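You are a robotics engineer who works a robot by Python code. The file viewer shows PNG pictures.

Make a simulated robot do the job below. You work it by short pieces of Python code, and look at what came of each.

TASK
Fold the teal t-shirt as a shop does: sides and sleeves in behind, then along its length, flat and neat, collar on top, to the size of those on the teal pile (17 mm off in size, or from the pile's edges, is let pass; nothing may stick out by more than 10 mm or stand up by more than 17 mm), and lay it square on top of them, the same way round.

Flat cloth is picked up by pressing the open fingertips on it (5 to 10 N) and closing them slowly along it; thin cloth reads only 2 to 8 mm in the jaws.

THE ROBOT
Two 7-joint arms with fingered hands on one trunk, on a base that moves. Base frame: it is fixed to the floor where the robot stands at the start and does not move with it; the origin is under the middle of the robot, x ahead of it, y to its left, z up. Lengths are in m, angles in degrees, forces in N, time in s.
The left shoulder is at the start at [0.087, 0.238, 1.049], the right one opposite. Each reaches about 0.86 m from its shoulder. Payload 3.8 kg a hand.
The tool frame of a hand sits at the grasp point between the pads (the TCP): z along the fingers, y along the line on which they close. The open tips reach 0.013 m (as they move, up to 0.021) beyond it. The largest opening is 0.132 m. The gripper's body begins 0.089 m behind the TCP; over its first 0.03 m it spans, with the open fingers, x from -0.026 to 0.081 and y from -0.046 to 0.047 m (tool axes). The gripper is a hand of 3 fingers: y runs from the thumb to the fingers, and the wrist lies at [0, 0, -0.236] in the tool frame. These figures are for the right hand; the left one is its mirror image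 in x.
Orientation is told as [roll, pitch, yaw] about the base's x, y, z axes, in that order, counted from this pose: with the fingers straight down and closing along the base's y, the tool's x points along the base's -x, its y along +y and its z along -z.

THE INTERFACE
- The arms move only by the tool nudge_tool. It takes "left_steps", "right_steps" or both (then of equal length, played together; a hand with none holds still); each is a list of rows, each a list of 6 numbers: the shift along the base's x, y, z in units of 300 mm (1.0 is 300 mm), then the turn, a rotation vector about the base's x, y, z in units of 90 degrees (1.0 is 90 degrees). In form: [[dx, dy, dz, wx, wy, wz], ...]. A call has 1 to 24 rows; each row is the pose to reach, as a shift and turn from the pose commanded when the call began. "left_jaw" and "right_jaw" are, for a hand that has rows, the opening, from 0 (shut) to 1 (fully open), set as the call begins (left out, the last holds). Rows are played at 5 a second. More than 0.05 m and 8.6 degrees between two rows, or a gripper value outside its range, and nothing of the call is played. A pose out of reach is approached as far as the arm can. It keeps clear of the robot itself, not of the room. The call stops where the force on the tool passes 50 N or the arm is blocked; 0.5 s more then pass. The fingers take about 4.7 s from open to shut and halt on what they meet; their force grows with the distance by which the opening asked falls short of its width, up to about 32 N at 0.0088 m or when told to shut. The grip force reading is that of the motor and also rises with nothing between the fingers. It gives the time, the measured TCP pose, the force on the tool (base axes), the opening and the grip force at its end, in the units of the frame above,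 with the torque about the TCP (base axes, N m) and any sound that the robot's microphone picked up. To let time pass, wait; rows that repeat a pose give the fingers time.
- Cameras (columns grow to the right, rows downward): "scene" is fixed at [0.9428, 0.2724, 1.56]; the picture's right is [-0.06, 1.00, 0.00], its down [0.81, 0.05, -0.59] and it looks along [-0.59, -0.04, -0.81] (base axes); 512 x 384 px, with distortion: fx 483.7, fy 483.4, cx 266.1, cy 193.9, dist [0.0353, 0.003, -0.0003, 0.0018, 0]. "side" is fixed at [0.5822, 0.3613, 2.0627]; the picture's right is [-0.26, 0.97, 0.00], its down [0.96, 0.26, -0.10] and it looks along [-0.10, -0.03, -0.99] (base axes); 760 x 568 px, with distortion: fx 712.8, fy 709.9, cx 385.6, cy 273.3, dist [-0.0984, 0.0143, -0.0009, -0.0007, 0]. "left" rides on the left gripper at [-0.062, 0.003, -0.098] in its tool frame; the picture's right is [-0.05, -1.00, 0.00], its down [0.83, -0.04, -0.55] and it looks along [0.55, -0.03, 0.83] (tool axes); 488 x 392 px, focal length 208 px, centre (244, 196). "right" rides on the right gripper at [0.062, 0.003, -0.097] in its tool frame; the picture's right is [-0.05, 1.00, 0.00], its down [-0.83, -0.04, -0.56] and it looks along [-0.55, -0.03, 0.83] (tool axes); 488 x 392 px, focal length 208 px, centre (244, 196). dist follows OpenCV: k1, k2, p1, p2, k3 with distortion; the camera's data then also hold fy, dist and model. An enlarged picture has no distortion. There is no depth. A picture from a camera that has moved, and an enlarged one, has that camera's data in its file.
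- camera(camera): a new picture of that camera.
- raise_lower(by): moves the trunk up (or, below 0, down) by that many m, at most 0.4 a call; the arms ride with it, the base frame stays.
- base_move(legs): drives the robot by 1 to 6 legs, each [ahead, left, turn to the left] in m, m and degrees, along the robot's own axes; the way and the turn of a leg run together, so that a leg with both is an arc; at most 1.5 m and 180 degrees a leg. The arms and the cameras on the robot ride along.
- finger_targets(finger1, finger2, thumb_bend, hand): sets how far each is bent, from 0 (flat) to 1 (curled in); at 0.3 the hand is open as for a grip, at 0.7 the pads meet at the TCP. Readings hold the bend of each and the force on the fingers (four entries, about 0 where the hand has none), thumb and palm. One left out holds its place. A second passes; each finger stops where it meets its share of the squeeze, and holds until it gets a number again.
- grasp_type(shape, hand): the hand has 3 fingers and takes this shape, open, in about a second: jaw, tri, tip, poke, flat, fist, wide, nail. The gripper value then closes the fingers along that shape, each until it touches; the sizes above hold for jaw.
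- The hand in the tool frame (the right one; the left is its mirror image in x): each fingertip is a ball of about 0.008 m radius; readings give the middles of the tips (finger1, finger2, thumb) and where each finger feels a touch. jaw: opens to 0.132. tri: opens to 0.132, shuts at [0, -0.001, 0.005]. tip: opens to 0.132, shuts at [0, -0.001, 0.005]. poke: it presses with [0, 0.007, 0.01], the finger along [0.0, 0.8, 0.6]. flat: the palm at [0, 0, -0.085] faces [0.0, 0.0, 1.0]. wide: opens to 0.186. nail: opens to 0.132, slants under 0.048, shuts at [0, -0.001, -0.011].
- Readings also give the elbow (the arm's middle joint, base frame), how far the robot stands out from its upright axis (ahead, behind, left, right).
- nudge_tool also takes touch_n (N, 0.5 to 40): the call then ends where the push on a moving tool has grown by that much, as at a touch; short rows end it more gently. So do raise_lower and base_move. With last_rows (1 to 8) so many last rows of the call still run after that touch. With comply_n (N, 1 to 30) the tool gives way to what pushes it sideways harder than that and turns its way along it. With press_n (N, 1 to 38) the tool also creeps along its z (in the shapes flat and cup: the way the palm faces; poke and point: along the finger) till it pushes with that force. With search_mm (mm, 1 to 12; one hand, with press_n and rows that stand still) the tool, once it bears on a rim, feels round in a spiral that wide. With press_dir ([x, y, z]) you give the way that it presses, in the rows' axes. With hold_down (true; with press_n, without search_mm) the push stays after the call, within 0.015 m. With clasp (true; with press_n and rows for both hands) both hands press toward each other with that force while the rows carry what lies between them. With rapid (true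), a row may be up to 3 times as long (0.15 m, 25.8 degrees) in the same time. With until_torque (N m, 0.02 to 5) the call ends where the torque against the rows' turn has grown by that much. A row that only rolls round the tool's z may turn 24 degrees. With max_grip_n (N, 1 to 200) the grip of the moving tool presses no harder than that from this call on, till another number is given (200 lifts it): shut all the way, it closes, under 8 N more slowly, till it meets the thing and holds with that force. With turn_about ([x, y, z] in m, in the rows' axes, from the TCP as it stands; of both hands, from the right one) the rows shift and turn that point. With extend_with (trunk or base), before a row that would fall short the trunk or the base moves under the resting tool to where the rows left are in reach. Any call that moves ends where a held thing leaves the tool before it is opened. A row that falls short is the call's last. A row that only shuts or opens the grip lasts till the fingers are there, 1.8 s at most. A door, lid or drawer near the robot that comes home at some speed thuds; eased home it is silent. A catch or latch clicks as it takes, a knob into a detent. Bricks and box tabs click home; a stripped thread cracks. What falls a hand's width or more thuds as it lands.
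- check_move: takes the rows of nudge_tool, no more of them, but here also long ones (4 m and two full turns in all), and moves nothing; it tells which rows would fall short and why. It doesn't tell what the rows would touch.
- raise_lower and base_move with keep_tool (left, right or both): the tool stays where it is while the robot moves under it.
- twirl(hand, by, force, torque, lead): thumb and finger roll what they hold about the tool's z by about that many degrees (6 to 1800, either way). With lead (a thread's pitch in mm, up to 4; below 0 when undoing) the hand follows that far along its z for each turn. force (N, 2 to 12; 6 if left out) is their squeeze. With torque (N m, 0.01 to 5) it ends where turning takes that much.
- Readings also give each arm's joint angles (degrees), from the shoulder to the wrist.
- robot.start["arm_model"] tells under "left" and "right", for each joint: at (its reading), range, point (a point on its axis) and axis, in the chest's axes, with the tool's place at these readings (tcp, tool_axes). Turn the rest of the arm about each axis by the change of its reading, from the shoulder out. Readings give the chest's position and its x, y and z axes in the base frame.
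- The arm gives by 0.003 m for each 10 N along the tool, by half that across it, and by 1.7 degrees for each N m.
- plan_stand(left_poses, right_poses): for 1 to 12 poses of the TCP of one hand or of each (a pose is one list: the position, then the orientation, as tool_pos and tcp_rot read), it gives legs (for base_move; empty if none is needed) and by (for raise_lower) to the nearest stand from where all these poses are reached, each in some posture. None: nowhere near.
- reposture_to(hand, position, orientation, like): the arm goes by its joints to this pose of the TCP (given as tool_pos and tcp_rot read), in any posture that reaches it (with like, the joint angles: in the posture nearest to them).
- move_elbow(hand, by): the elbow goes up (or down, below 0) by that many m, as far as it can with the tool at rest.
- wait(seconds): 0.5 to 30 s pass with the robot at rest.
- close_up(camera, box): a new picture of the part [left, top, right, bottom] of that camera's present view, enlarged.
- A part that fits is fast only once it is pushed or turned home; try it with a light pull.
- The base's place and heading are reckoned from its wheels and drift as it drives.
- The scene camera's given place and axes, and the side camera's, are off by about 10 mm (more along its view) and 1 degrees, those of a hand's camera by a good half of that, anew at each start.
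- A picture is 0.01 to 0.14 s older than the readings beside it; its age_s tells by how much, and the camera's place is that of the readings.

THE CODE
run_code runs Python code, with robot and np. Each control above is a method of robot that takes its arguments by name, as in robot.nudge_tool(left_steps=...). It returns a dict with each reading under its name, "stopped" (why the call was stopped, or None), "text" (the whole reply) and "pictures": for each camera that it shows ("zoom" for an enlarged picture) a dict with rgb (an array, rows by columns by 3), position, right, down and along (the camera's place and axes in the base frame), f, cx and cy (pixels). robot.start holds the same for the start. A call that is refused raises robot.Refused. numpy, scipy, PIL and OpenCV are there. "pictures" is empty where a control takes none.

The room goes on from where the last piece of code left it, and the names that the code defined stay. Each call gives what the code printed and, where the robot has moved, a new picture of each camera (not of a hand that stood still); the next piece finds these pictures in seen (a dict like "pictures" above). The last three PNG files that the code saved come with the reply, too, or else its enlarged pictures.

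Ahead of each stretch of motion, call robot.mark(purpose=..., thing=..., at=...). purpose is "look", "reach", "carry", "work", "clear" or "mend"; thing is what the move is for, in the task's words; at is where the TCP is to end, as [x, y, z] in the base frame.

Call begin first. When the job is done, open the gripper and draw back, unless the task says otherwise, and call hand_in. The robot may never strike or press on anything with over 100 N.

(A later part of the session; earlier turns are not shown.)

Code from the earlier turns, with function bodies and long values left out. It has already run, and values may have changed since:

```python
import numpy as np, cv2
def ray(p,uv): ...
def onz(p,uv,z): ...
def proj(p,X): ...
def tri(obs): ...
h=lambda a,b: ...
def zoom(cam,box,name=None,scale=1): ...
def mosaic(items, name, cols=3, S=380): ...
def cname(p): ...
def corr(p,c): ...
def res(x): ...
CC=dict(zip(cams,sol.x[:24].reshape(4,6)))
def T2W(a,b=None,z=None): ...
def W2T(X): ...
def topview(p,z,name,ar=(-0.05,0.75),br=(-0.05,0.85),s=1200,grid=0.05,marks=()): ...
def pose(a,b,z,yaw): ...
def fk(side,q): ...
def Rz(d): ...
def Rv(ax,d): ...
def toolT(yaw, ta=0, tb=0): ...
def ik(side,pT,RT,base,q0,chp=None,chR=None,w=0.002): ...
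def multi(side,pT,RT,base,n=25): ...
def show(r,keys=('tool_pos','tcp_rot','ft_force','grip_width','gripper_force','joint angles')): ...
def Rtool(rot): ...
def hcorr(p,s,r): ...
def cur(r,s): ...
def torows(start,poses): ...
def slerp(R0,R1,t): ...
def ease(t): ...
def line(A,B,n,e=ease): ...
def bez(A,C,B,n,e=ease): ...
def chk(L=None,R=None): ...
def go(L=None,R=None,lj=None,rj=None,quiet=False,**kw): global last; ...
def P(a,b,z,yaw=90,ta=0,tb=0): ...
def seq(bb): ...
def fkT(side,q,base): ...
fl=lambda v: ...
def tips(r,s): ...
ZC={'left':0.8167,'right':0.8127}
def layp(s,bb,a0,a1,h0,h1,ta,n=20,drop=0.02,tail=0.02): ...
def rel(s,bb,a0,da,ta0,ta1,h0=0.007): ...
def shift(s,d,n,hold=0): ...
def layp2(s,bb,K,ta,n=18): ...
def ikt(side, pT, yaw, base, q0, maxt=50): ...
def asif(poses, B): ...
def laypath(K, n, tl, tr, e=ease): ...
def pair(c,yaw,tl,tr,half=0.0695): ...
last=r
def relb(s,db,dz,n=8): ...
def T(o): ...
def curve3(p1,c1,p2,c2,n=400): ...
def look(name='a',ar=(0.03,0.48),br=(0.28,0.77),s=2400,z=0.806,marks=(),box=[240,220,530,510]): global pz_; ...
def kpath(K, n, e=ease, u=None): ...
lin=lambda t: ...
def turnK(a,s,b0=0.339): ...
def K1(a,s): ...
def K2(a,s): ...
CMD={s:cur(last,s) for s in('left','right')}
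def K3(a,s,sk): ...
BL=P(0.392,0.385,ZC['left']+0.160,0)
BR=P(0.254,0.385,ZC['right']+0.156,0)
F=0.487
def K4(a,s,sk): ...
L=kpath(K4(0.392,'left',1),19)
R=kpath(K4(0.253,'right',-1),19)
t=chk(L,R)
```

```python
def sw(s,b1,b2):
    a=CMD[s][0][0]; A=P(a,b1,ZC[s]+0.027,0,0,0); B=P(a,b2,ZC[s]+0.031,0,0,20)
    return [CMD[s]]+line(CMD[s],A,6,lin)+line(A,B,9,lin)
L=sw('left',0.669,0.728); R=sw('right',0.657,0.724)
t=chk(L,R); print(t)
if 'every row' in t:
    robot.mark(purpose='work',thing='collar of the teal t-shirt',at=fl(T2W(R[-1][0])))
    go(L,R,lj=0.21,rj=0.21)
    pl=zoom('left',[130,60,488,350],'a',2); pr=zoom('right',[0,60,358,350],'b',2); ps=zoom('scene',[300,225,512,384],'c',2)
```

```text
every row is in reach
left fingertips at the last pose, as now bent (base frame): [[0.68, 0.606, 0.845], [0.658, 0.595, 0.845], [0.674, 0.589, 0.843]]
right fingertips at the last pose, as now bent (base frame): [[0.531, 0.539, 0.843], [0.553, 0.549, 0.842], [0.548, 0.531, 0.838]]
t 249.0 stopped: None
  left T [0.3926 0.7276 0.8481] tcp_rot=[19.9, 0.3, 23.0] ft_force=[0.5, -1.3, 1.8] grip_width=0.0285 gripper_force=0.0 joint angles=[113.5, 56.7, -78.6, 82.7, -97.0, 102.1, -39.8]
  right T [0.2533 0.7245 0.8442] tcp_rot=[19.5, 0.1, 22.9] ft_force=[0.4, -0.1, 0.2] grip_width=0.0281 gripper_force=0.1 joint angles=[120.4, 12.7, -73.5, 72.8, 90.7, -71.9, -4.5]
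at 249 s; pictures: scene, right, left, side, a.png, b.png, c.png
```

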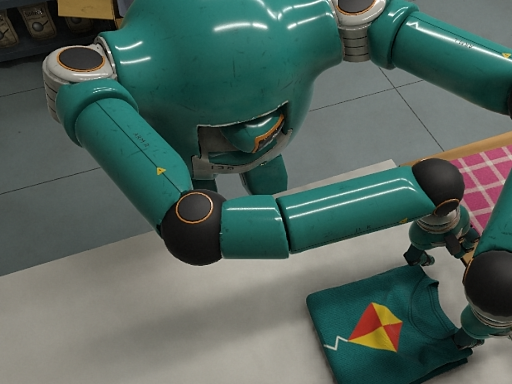

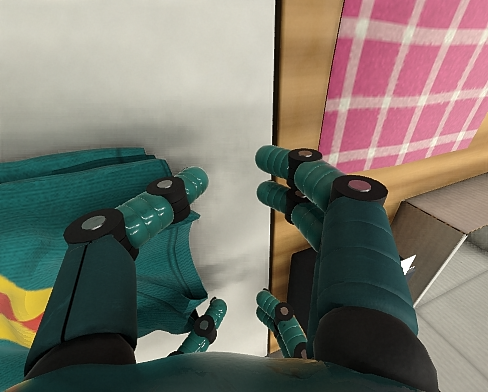

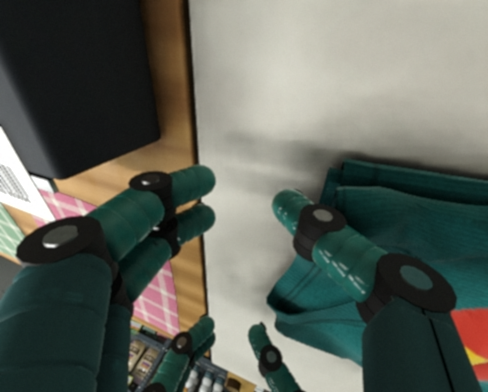

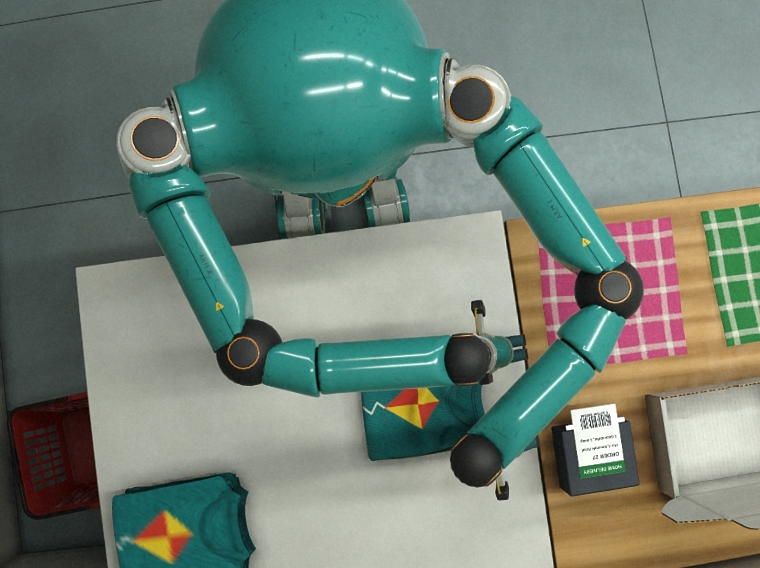

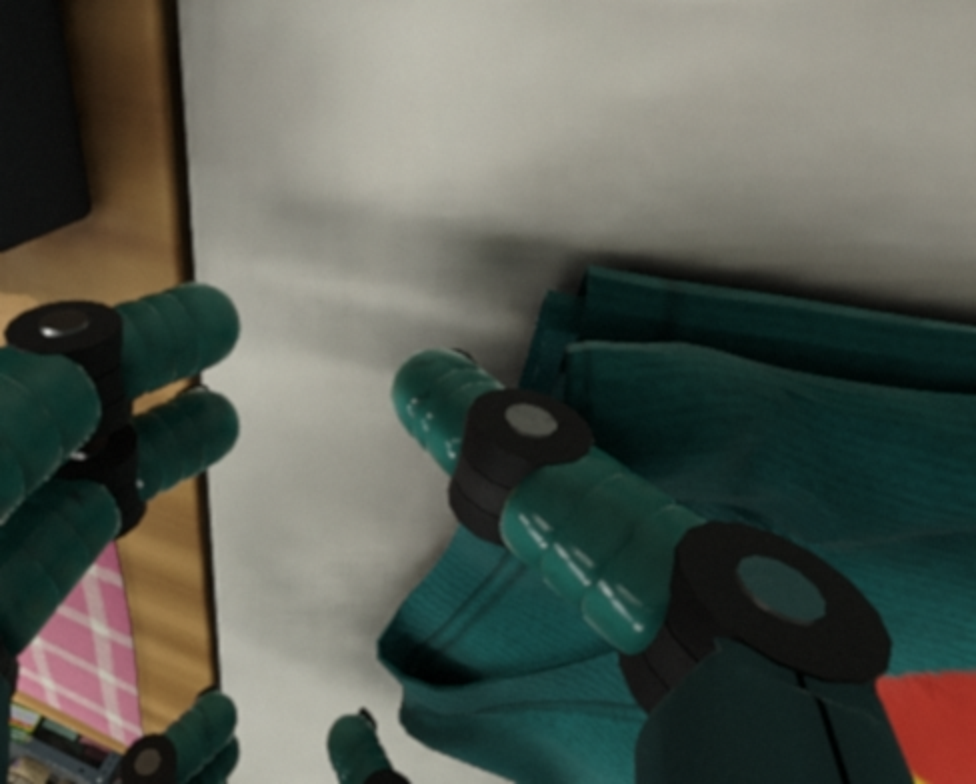

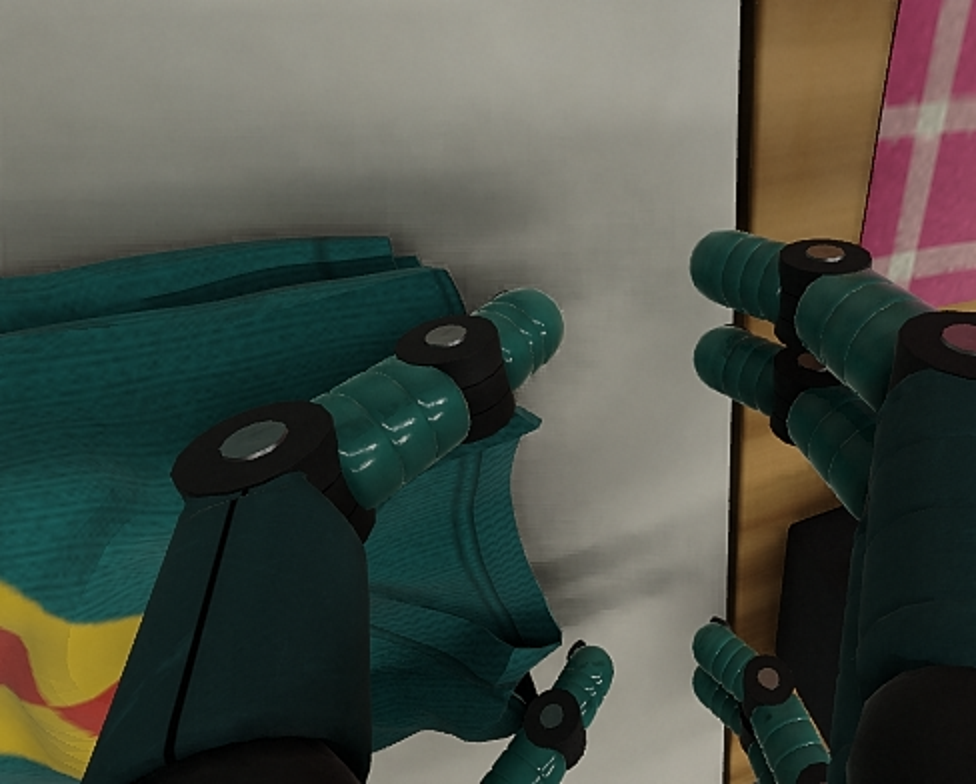

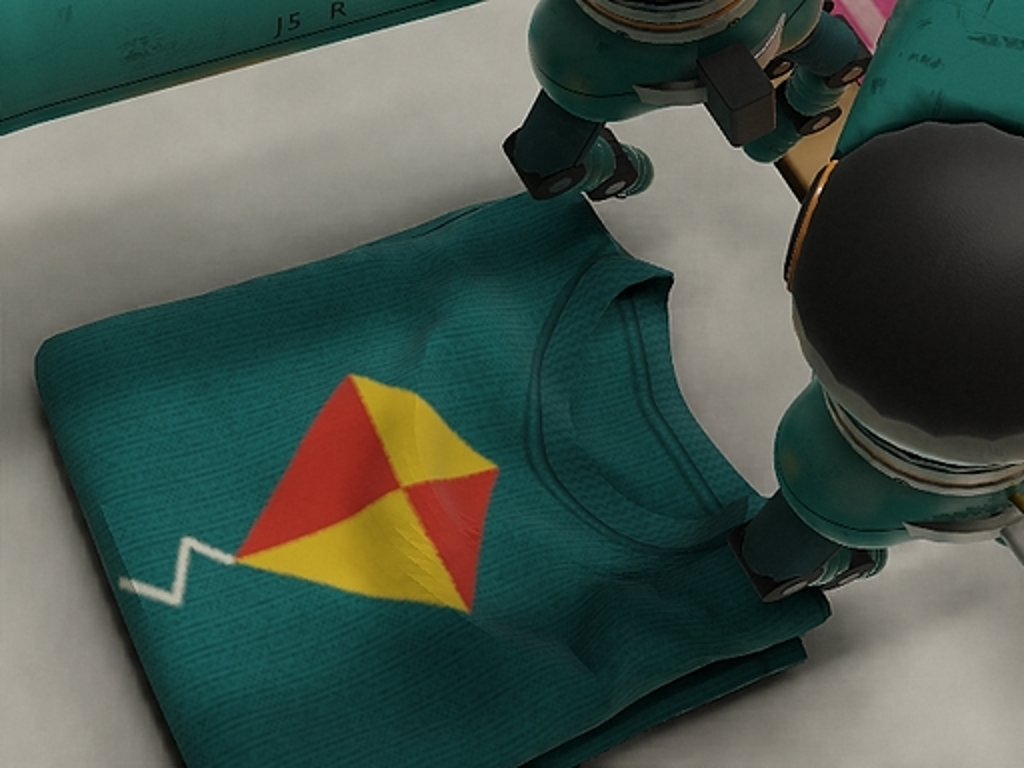

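```python
import re
def short(t): 
    t=t.split('left fingertips')[0].strip()
    return 'ok' if 'every row' in t else ' | '.join(re.findall(r'(left|right) hand would fall short: row ([\d, ]+) \(row \d+: ([^;]*); short by ([\d.]+) m',t).__repr__().split('\n'))
def trial(B,tbp=0,tl=(28,-11),tr=(15,15)):
    L=[P(0.389,0.50,0.87,0,0,0),P(0.389,0.50,0.817,0,0,0),P(0.389,0.52,0.817,0,0,0),P(0.47,0.42,0.84,0,10,0),P(0.553,0.31,0.885,0,24,0),P(0.553,0.18,0.895,0,tl[0],tl[1]/2),P(0.553,0.075,0.885,0,*tl),P(0.553,0.02,0.885,0,tl[0],tl[1]-8)]
    R=[P(0.251,0.50,0.87,0,0,tbp),P(0.251,0.50,0.813,0,0,tbp),P(0.251,0.52,0.813,0,0,tbp),P(0.332,0.42,0.84,0,8,5),P(0.417,0.31,0.885,0,18,8),P(0.417,0.18,0.895,0,tr[0],tr[1]),P(0.417,0.075,0.885,0,*tr),P(0.417,0.02,0.885,0,*tr)]
    return short(chk(asif(L,B),asif(R,B)))
for b in(0.225,0.25,0.28,0.31):
    for hd in(0,-5,-10):
        print(b,hd,trial((-0.195,b,hd)))
```

```text
0.225 0 [('left', '7, 8', 'the arm is stretched', '0.055'), ('right', '3', 'joint 2 at its end (1 is at the shoulder)', '0.011')]
0.225 -5 [('left', '8', 'the arm is stretched', '0.055'), ('right', '1, 2, 3, 4', 'joint 2 at its end (1 is at the shoulder)', '0.008')]
0.225 -10 [('right', '1, 2, 3, 4', 'joint 2 at its end (1 is at the shoulder)', '0.027')]
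0.25 0 [('left', '7, 8', 'the arm is stretched', '0.086')]
0.25 -5 [('left', '7, 8', 'the arm is stretched', '0.03'), ('right', '3', 'joint 2 at its end (1 is at the shoulder)', '0.008')]
0.25 -10 [('left', '8', 'the arm is stretched', '0.024'), ('right', '1, 2, 3', 'joint 2 at its end (1 is at the shoulder)', '0.009')]
0.28 0 [('left', '6, 7, 8', 'the arm is stretched', '0.023')]
0.28 -5 [('left', '7, 8', 'the arm is stretched', '0.068')]
0.28 -10 [('left', '7, 8', 'the arm is stretched', '0.02')]
0.31 0 [('left', '6, 7, 8', 'the arm is stretched', '0.071')]
0.31 -5 [('left', '7, 8', 'the arm is stretched', '0.106')]
0.31 -10 [('left', '7, 8', 'the arm is stretched', '0.058')]
at 249 s; pictures: scene, side
```

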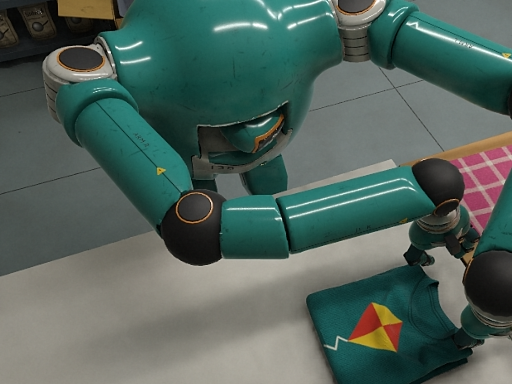

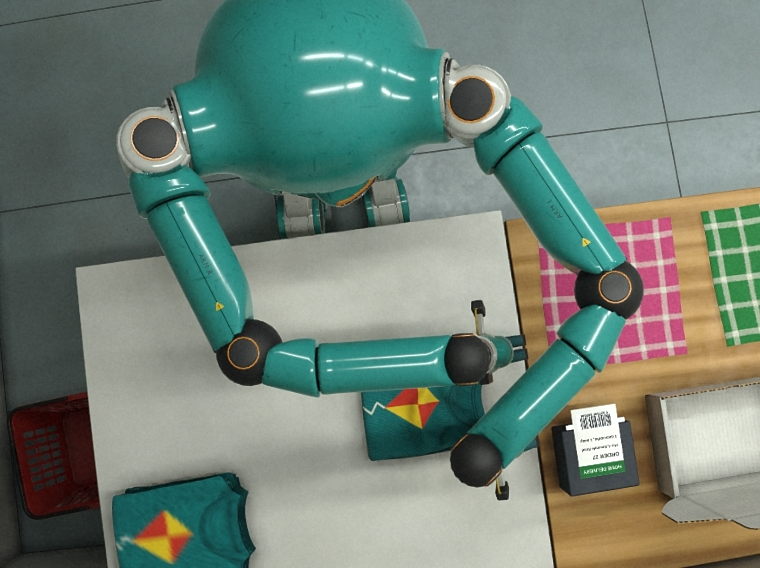

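```python
def trial(B,tbp=0,tl=(28,-11),tr=(15,15),tap=0):
    L=[P(0.389,0.50,0.87,0,0,5),P(0.389,0.50,0.817,0,0,5),P(0.389,0.52,0.817,0,0,5),P(0.47,0.42,0.84,0,10,0),P(0.553,0.31,0.885,0,24,0),P(0.553,0.18,0.895,0,tl[0],tl[1]/2),P(0.553,0.075,0.885,0,*tl),P(0.553,0.025,0.885,0,tl[0]+2,tl[1]-8)]
    R=[P(0.251,0.50,0.87,0,tap,tbp),P(0.251,0.50,0.813,0,tap,tbp),P(0.251,0.52,0.813,0,tap,tbp),P(0.332,0.42,0.84,0,12,10),P(0.417,0.31,0.885,0,20,10),P(0.417,0.18,0.895,0,tr[0],tr[1]),P(0.417,0.075,0.885,0,*tr),P(0.417,0.025,0.885,0,*tr)]
    return short(chk(asif(L,B),asif(R,B)))
for B in[(-0.195,0.225,-10),(-0.195,0.24,-10),(-0.195,0.225,-7),(-0.195,0.25,-12)]:
    for tbp in(6,9):
        for tr in[(15,15),(20,-5)]:
            print(B,tbp,tr,trial(B,tbp,(30,-11),tr))
```

```text
(-0.195, 0.225, -10) 6 (15, 15) [('right', '1, 2, 3', 'joint 2 at its end (1 is at the shoulder)', '0.01')]
(-0.195, 0.225, -10) 6 (20, -5) [('left', '6', 'the arm would meet the other arm', '0.004'), ('right', '1, 2, 3', 'joint 2 at its end (1 is at the shoulder)', '0.01')]
(-0.195, 0.225, -10) 9 (15, 15) [('right', '3', 'joint 2 at its end (1 is at the shoulder)', '0.02')]
(-0.195, 0.225, -10) 9 (20, -5) [('left', '6', 'the arm would meet the other arm', '0.004'), ('right', '3', 'joint 2 at its end (1 is at the shoulder)', '0.02')]
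(-0.195, 0.24, -10) 6 (15, 15) [('right', '3', 'joint 2 at its end (1 is at the shoulder)', '0.018')]
(-0.195, 0.24, -10) 6 (20, -5) [('left', '6, 7', 'the arm would meet the other arm', '0.004'), ('right', '3', 'joint 2 at its end (1 is at the shoulder)', '0.018')]
(-0.195, 0.24, -10) 9 (15, 15) [('right', '3', 'joint 2 at its end (1 is at the shoulder)', '0.006')]
(-0.195, 0.24, -10) 9 (20, -5) [('left', '6, 7', 'the arm would meet the other arm', '0.004'), ('right', '3', 'joint 2 at its end (1 is at the shoulder)', '0.006')]
(-0.195, 0.225, -7) 6 (15, 15) [('right', '3', 'joint 2 at its end (1 is at the shoulder)', '0.019')]
(-0.195, 0.225, -7) 6 (20, -5) [('left', '6, 7', 'the arm would meet the other arm', '0.014'), ('right', '3', 'joint 2 at its end (1 is at the shoulder)', '0.019')]
(-0.195, 0.225, -7) 9 (15, 15) [('right', '3', 'joint 2 at its end (1 is at the shoulder)', '0.007')]
(-0.195, 0.225, -7) 9 (20, -5) [('left', '6, 7', 'the arm would meet the other arm', '0.014'), ('right', '3', 'joint 2 at its end (1 is at the shoulder)', '0.007')]
(-0.195, 0.25, -12) 6 (15, 15) [('right', '3', 'joint 2 at its end (1 is at the shoulder)', '0.018')]
(-0.195, 0.25, -12) 6 (20, -5) [('right', '3', 'joint 2 at its end (1 is at the shoulder)', '0.018')]
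(-0.195, 0.25, -12) 9 (15, 15) [('right', '3', 'joint 2 at its end (1 is at the shoulder)', '0.005')]
(-0.195, 0.25, -12) 9 (20, -5) [('right', '3', 'joint 2 at its end (1 is at the shoulder)', '0.005')]
at 249 s; pictures: scene, side
```

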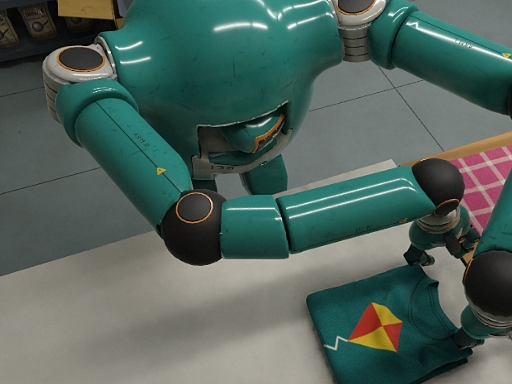

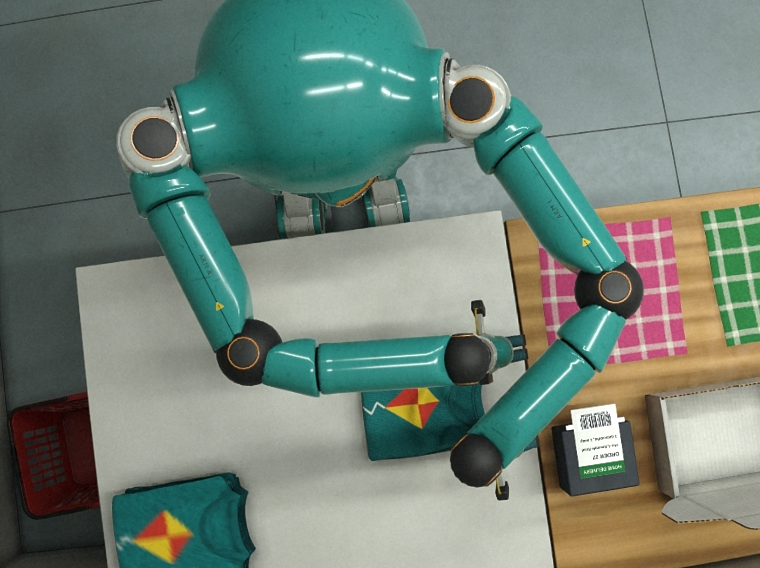

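```python
BL=P(0.391,0.502,0.865,0,0,0); BR=P(0.254,0.502,0.861,0,0,0)
def over(s,B): 
    A=CMD[s]; return kpath([A,(A[0]+[0,-0.005,0.03],toolT(0,0,15)),(np.array([B[0][0],0.62,0.90]),toolT(0,0,7)),(B[0]+[0,0.015,0.02],toolT(0,0,1)),B],14,u=[0,0.2,0.55,0.85,1])
L=over('left',BL); R=over('right',BR)
t=chk(L,R); print(t)
if 'every row' in t:
    robot.mark(purpose='reach',thing='fold edge of the teal t-shirt',at=fl(T2W(BR[0])))
    go(L,R,lj=0.33,rj=0.34,max_grip_n=14)
    look('a',ar=(0.17,0.47),br=(0.42,0.77),s=3000,z=0.825,box=[310,300,540,490]); pr=zoom('right',[120,40,488,336],'b',2); pl=zoom('left',[0,40,368,336],'c',2)
```

```text
every row is in reach
left fingertips at the last pose, as now bent (base frame): [[0.762, 0.41, 0.86], [0.739, 0.4, 0.86], [0.768, 0.363, 0.861]]
right fingertips at the last pose, as now bent (base frame): [[0.614, 0.347, 0.856], [0.636, 0.356, 0.856], [0.642, 0.31, 0.858]]
t 252.3 stopped: None
  left T [0.3907 0.5016 0.865 ] tcp_rot=[0.2, 0.4, 23.1] ft_force=[0.4, 0.0, 0.3] grip_width=0.0437 gripper_force=0.1 joint angles=[117.7, 35.2, -71.7, 69.0, -88.4, 94.5, -30.2]
  right T [0.2541 0.5025 0.8616] tcp_rot=[-0.3, 0.1, 22.9] ft_force=[0.0, -0.1, 0.3] grip_width=0.0445 gripper_force=0.1 joint angles=[120.6, 39.4, -76.0, 100.6, 96.5, -89.4, -2.2]
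at 252 s; pictures: scene, right, left, side, a.png, b.png, c.png
```

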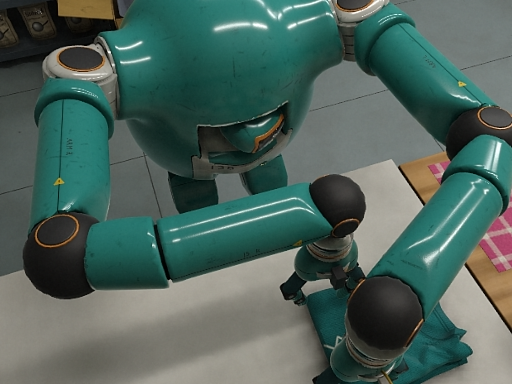

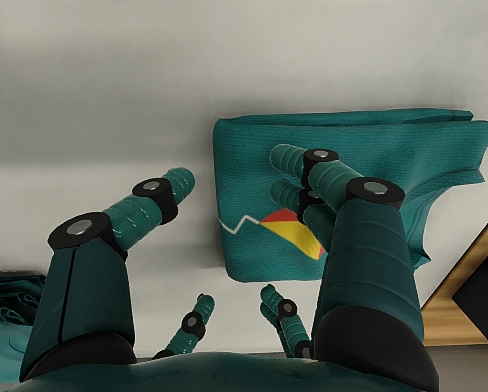

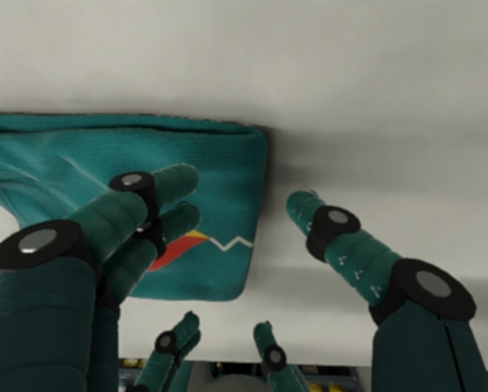

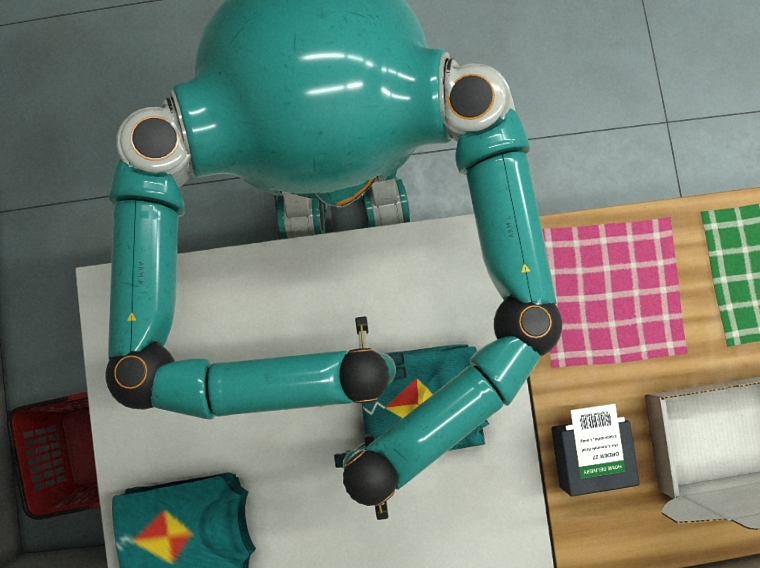

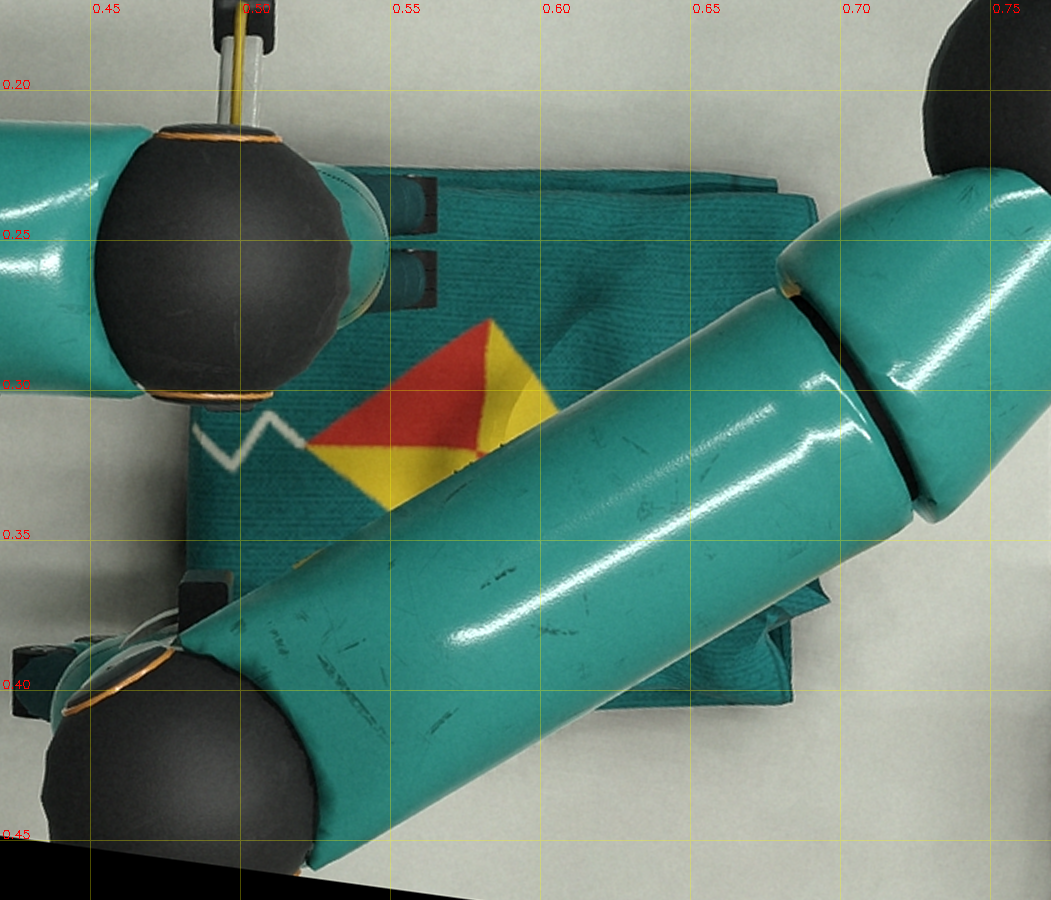

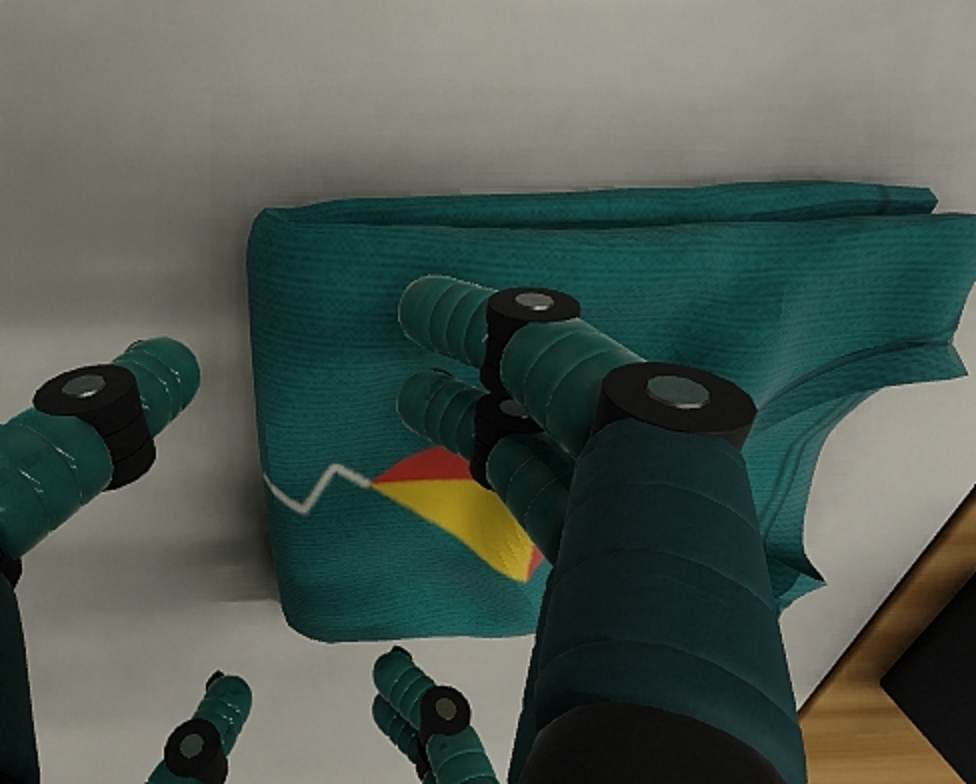

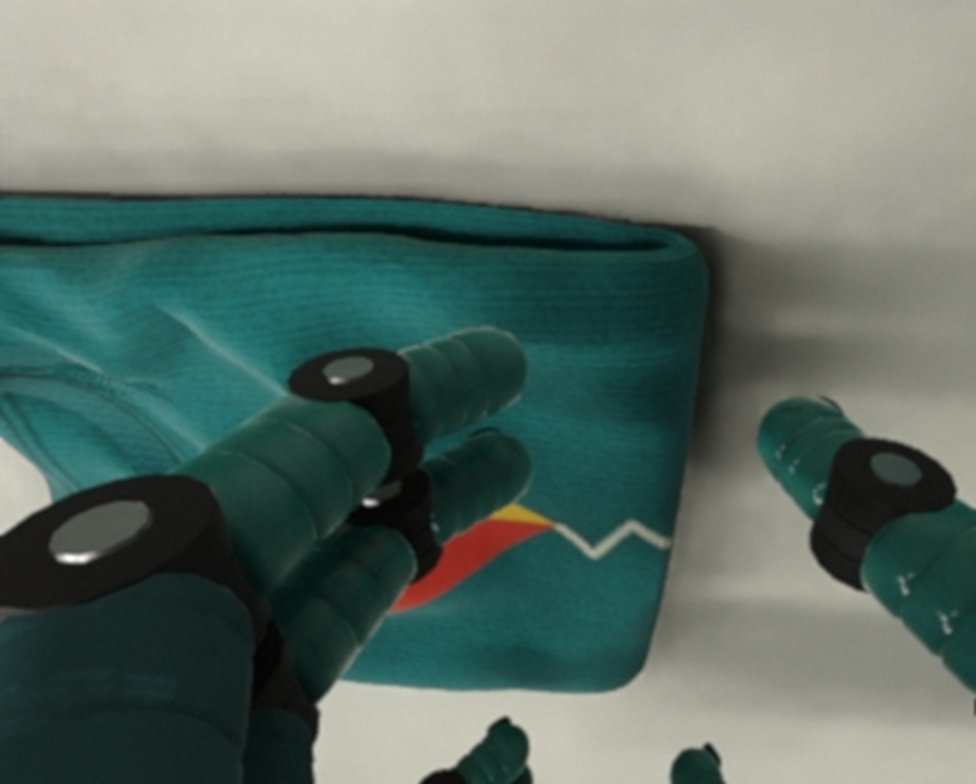

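```python
pr_=hcorr(pr,'right',last); pl_=hcorr(pl,'left',last)
for k,(u,v) in {'kite bottom':((372,484),(556,525)),'tail1':((335,466),(595,556)),'tail2':((303,512),(632,523)),'tail end':((265,478),(668,545))}.items():
    print(k,T([(pr_,h(*u)),(pl_,h(*v))]))
print('right edge',W2T(onz(pr_,[h(247,265),h(255,380),h(268,209),h(400,197)],0.812)))
print('left edge',W2T(onz(pl_,[h(709,285),h(697,380),h(680,230),h(500,203)],0.814)))
print(W2T(tips(last,'right')),W2T(tips(last,'left')))
ps=zoom('scene',[400,300,500,375],'a',2)
```

```text
kite bottom (array([0.3221, 0.5221, 0.821 ]), [0.0013, 0.0013])
tail1 (array([0.3109, 0.5093, 0.8234]), [0.0013, 0.0013])
tail2 (array([0.3292, 0.4973, 0.8259]), [0.0018, 0.0018])
tail end (array([0.3157, 0.4849, 0.8219]), [0.0018, 0.0018])
right edge [[0.2428 0.4857 0.812 ]
 [0.2817 0.483  0.812 ]
 [0.2273 0.4937 0.812 ]
 [0.2263 0.5305 0.812 ]]
left edge [[0.4024 0.4833 0.814 ]
 [0.3745 0.4832 0.814 ]
 [0.4156 0.4919 0.814 ]
 [0.4192 0.5344 0.814 ]]
[[0.2423 0.5328 0.8559]
 [0.2664 0.5318 0.8566]
 [0.2538 0.4719 0.8574]] [[0.4023 0.5315 0.8605]
 [0.3789 0.531  0.86  ]
 [0.3905 0.4701 0.8615]]
at 252 s; pictures: a.png
```

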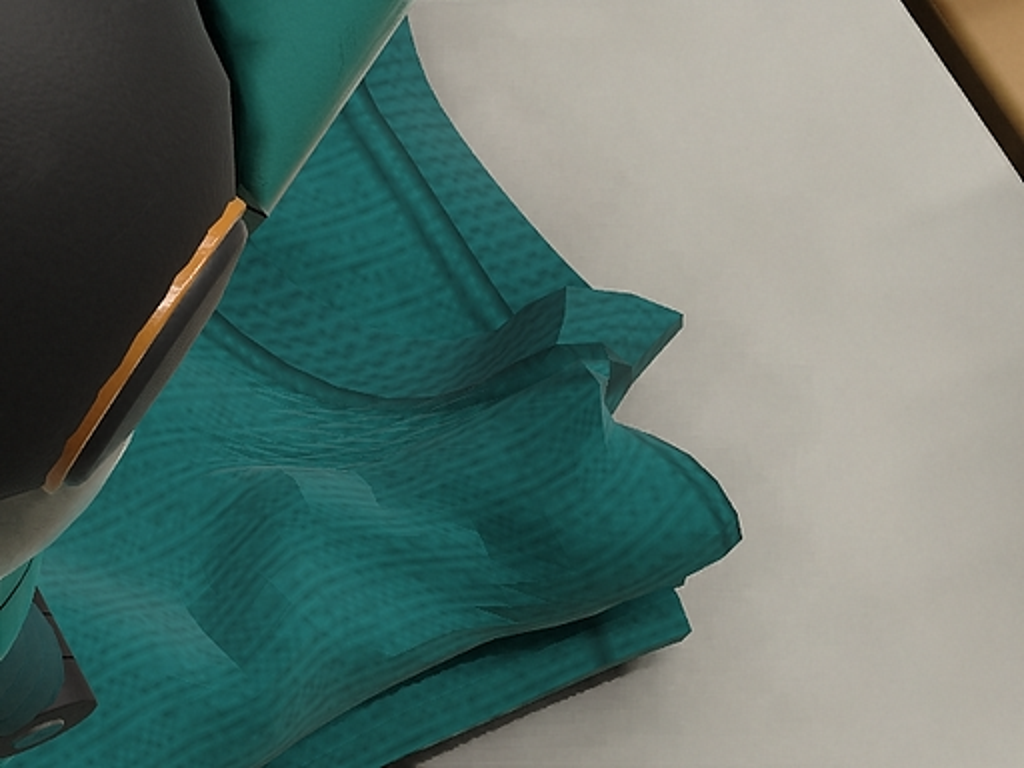

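```python
pd=zoom('side',[440,400,520,460],'a',2)
pl2=zoom('left',[0,100,120,240],'b',2); pr2=zoom('right',[380,200,470,300],'c',2)
```

```text
at 252 s; pictures: a.png, b.png, c.png
```

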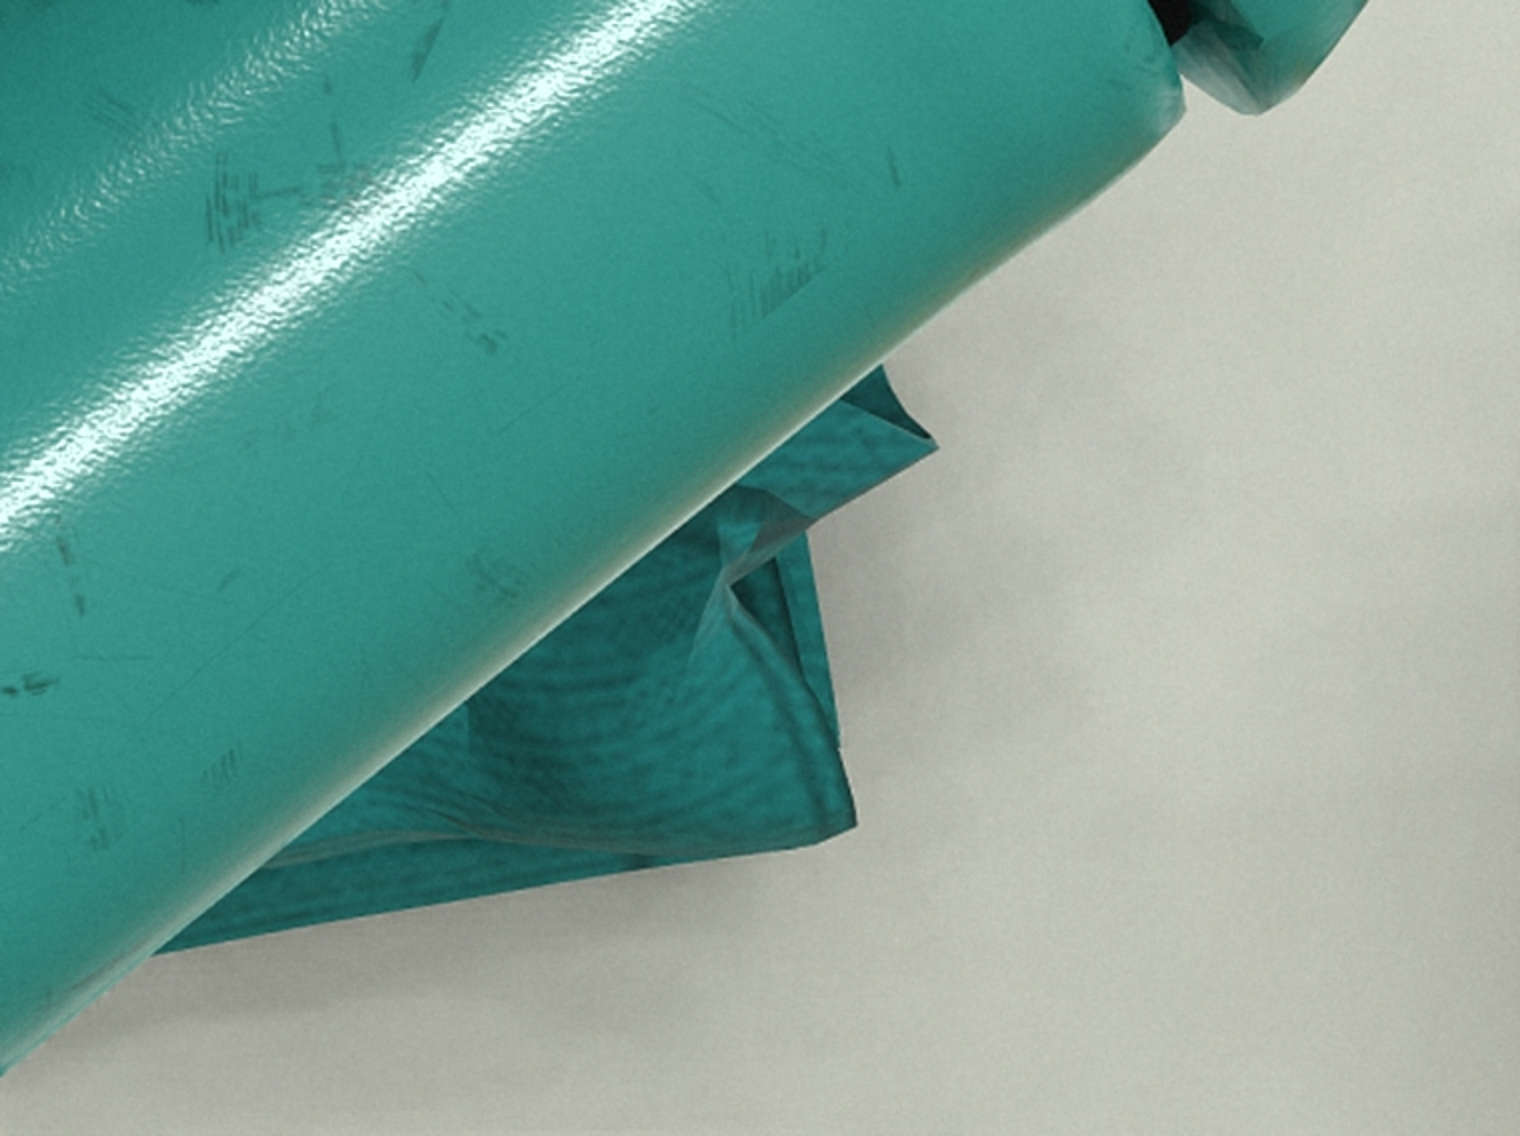

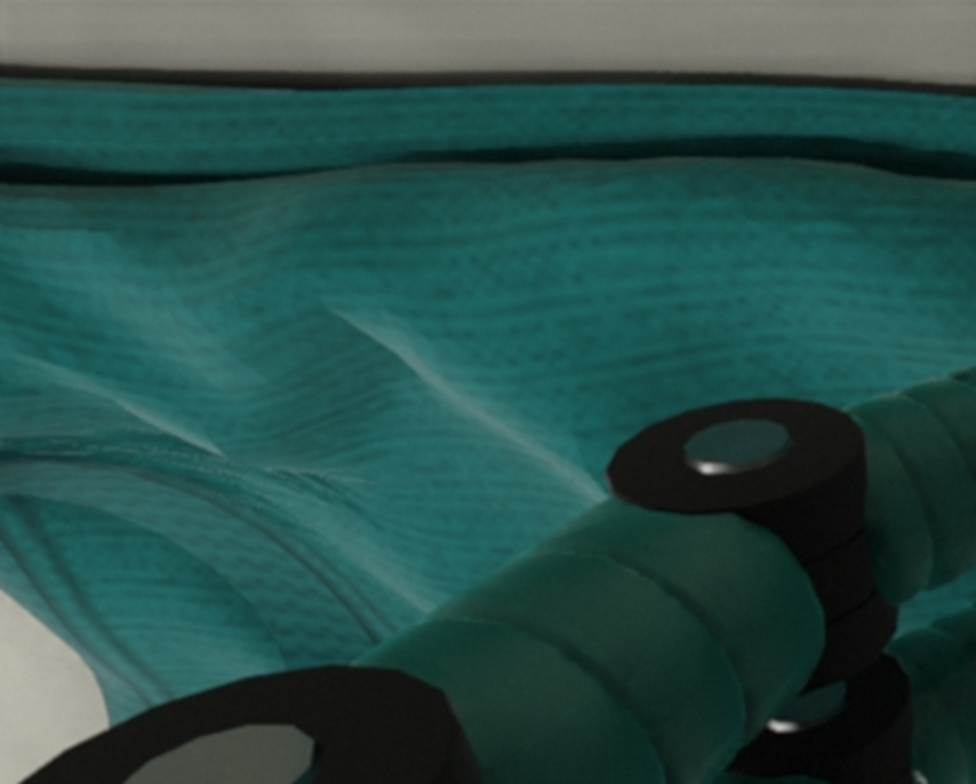

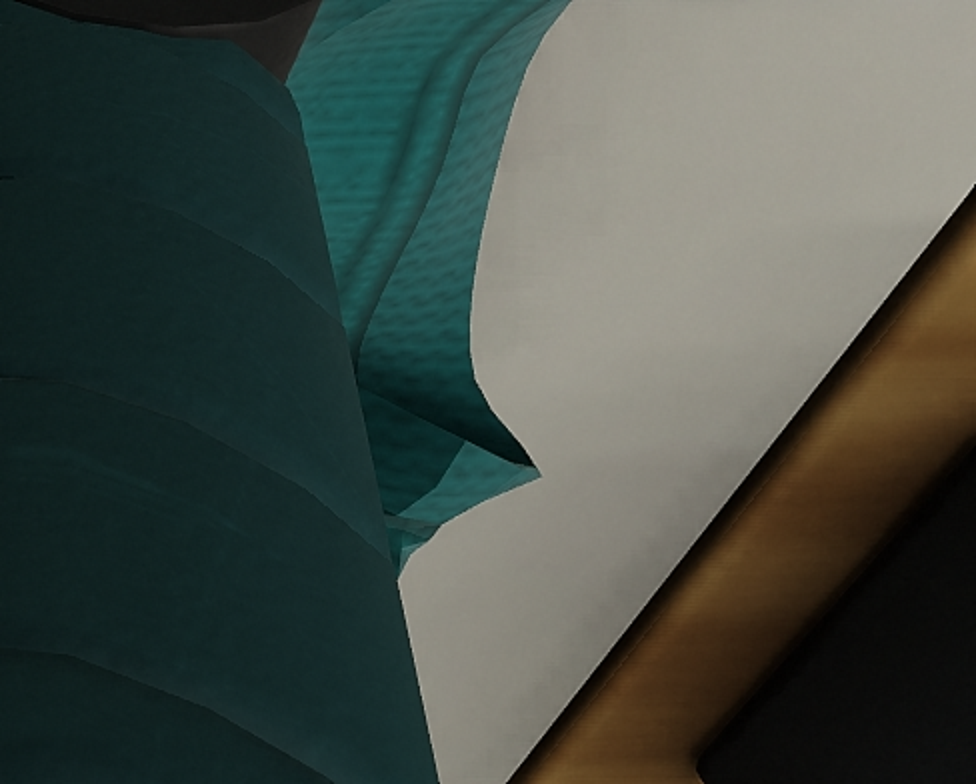

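```python
ps_=corr(ps,CC['scene']); pd_=corr(pd,CC['side'])
for k,(u,v) in {'collar tip':((683,318),(937,445)),'rib kink':((566,288),(838,399)),'crimp':((590,362),(718,530)),'notch':((610,418),(728,585)),'corner':((741,538),(857,825)),'hem corner':((690,632),(820,843)),'hemline':((603,672),(645,866))}.items():
    print(k,T([(ps_,h(*u)),(pd_,h(*v))]))
print(T([(ps_,h(683,318)),(hcorr(pr2,'right',last),h(540,474))]))
```

```text
collar tip (array([0.3696, 0.6957, 0.8344]), [0.0001, 0.0001])
rib kink (array([0.3617, 0.6849, 0.8336]), [0.0034, 0.0034])
crimp (array([0.373 , 0.6733, 0.8458]), [0.0002, 0.0002])
notch (array([0.3794, 0.6746, 0.8383]), [0.0007, 0.0007])
corner (array([0.4018, 0.6826, 0.8392]), [0.0, 0.0])
hem corner (array([0.4069, 0.6818, 0.811 ]), [0.0006, 0.0006])
hemline (array([0.4071, 0.6656, 0.8116]), [0.0, 0.0])
(array([0.3707, 0.6937, 0.8354]), [0.0015, 0.0015])
at 252 s; pictures: none, as the robot has not moved
```

```python
def fp(a,b,zb,tb=-20):  # pose that puts the two fingertips' underside at (b, zb)
    R_=toolT(0,0,tb); return (np.array([a,b,zb+0.008])-R_@np.array([0,0.030,0.005]),R_)
K=[CMD['left'],fp(0.390,0.59,0.858,-10),fp(0.390,0.632,0.840),fp(0.390,0.655,0.822),fp(0.390,0.675,0.813),fp(0.390,0.692,0.807)]
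L=kpath(K,17,e=lin,u=[0,0.22,0.42,0.62,0.82,1])
E=fp(0.390,0.705,0.850,-15)
L+=[L[-1]]*2+bez(L[-1],L[-1][0]+[0,0.008,0.012],E,5)
t=chk(L); print(t)
if 'every row' in t:
    robot.mark(purpose='mend',thing='far shoulder of the teal t-shirt',at=fl(T2W(E[0])))
    go(L)
    ps=zoom('scene',[370,270,510,375],'a',2); pl2=zoom('left',[130,60,488,350],'b',2); pd=zoom('side',[380,330,540,470],'c',2)
```

```text
every row is in reach
left fingertips at the last pose, as now bent (base frame): [[0.69, 0.576, 0.858], [0.668, 0.567, 0.858], [0.702, 0.517, 0.875]]
t 257.5 stopped: None
  left T [0.3906 0.6767 0.8707] tcp_rot=[-14.9, 0.0, 22.8] ft_force=[-0.1, 1.5, -1.2] grip_width=0.0441 gripper_force=0.1 joint angles=[103.2, 65.8, -61.3, 84.5, -78.8, 86.5, -47.5]
  right T [0.2542 0.5021 0.8615] tcp_rot=[-0.3, 0.1, 22.8] ft_force=[-0.2, -0.1, 0.3] grip_width=0.0445 gripper_force=0.1 joint angles=[120.5, 39.4, -76.0, 100.7, 96.5, -89.4, -2.2]
at 257 s; pictures: scene, left, side, a.png, b.png, c.png
```

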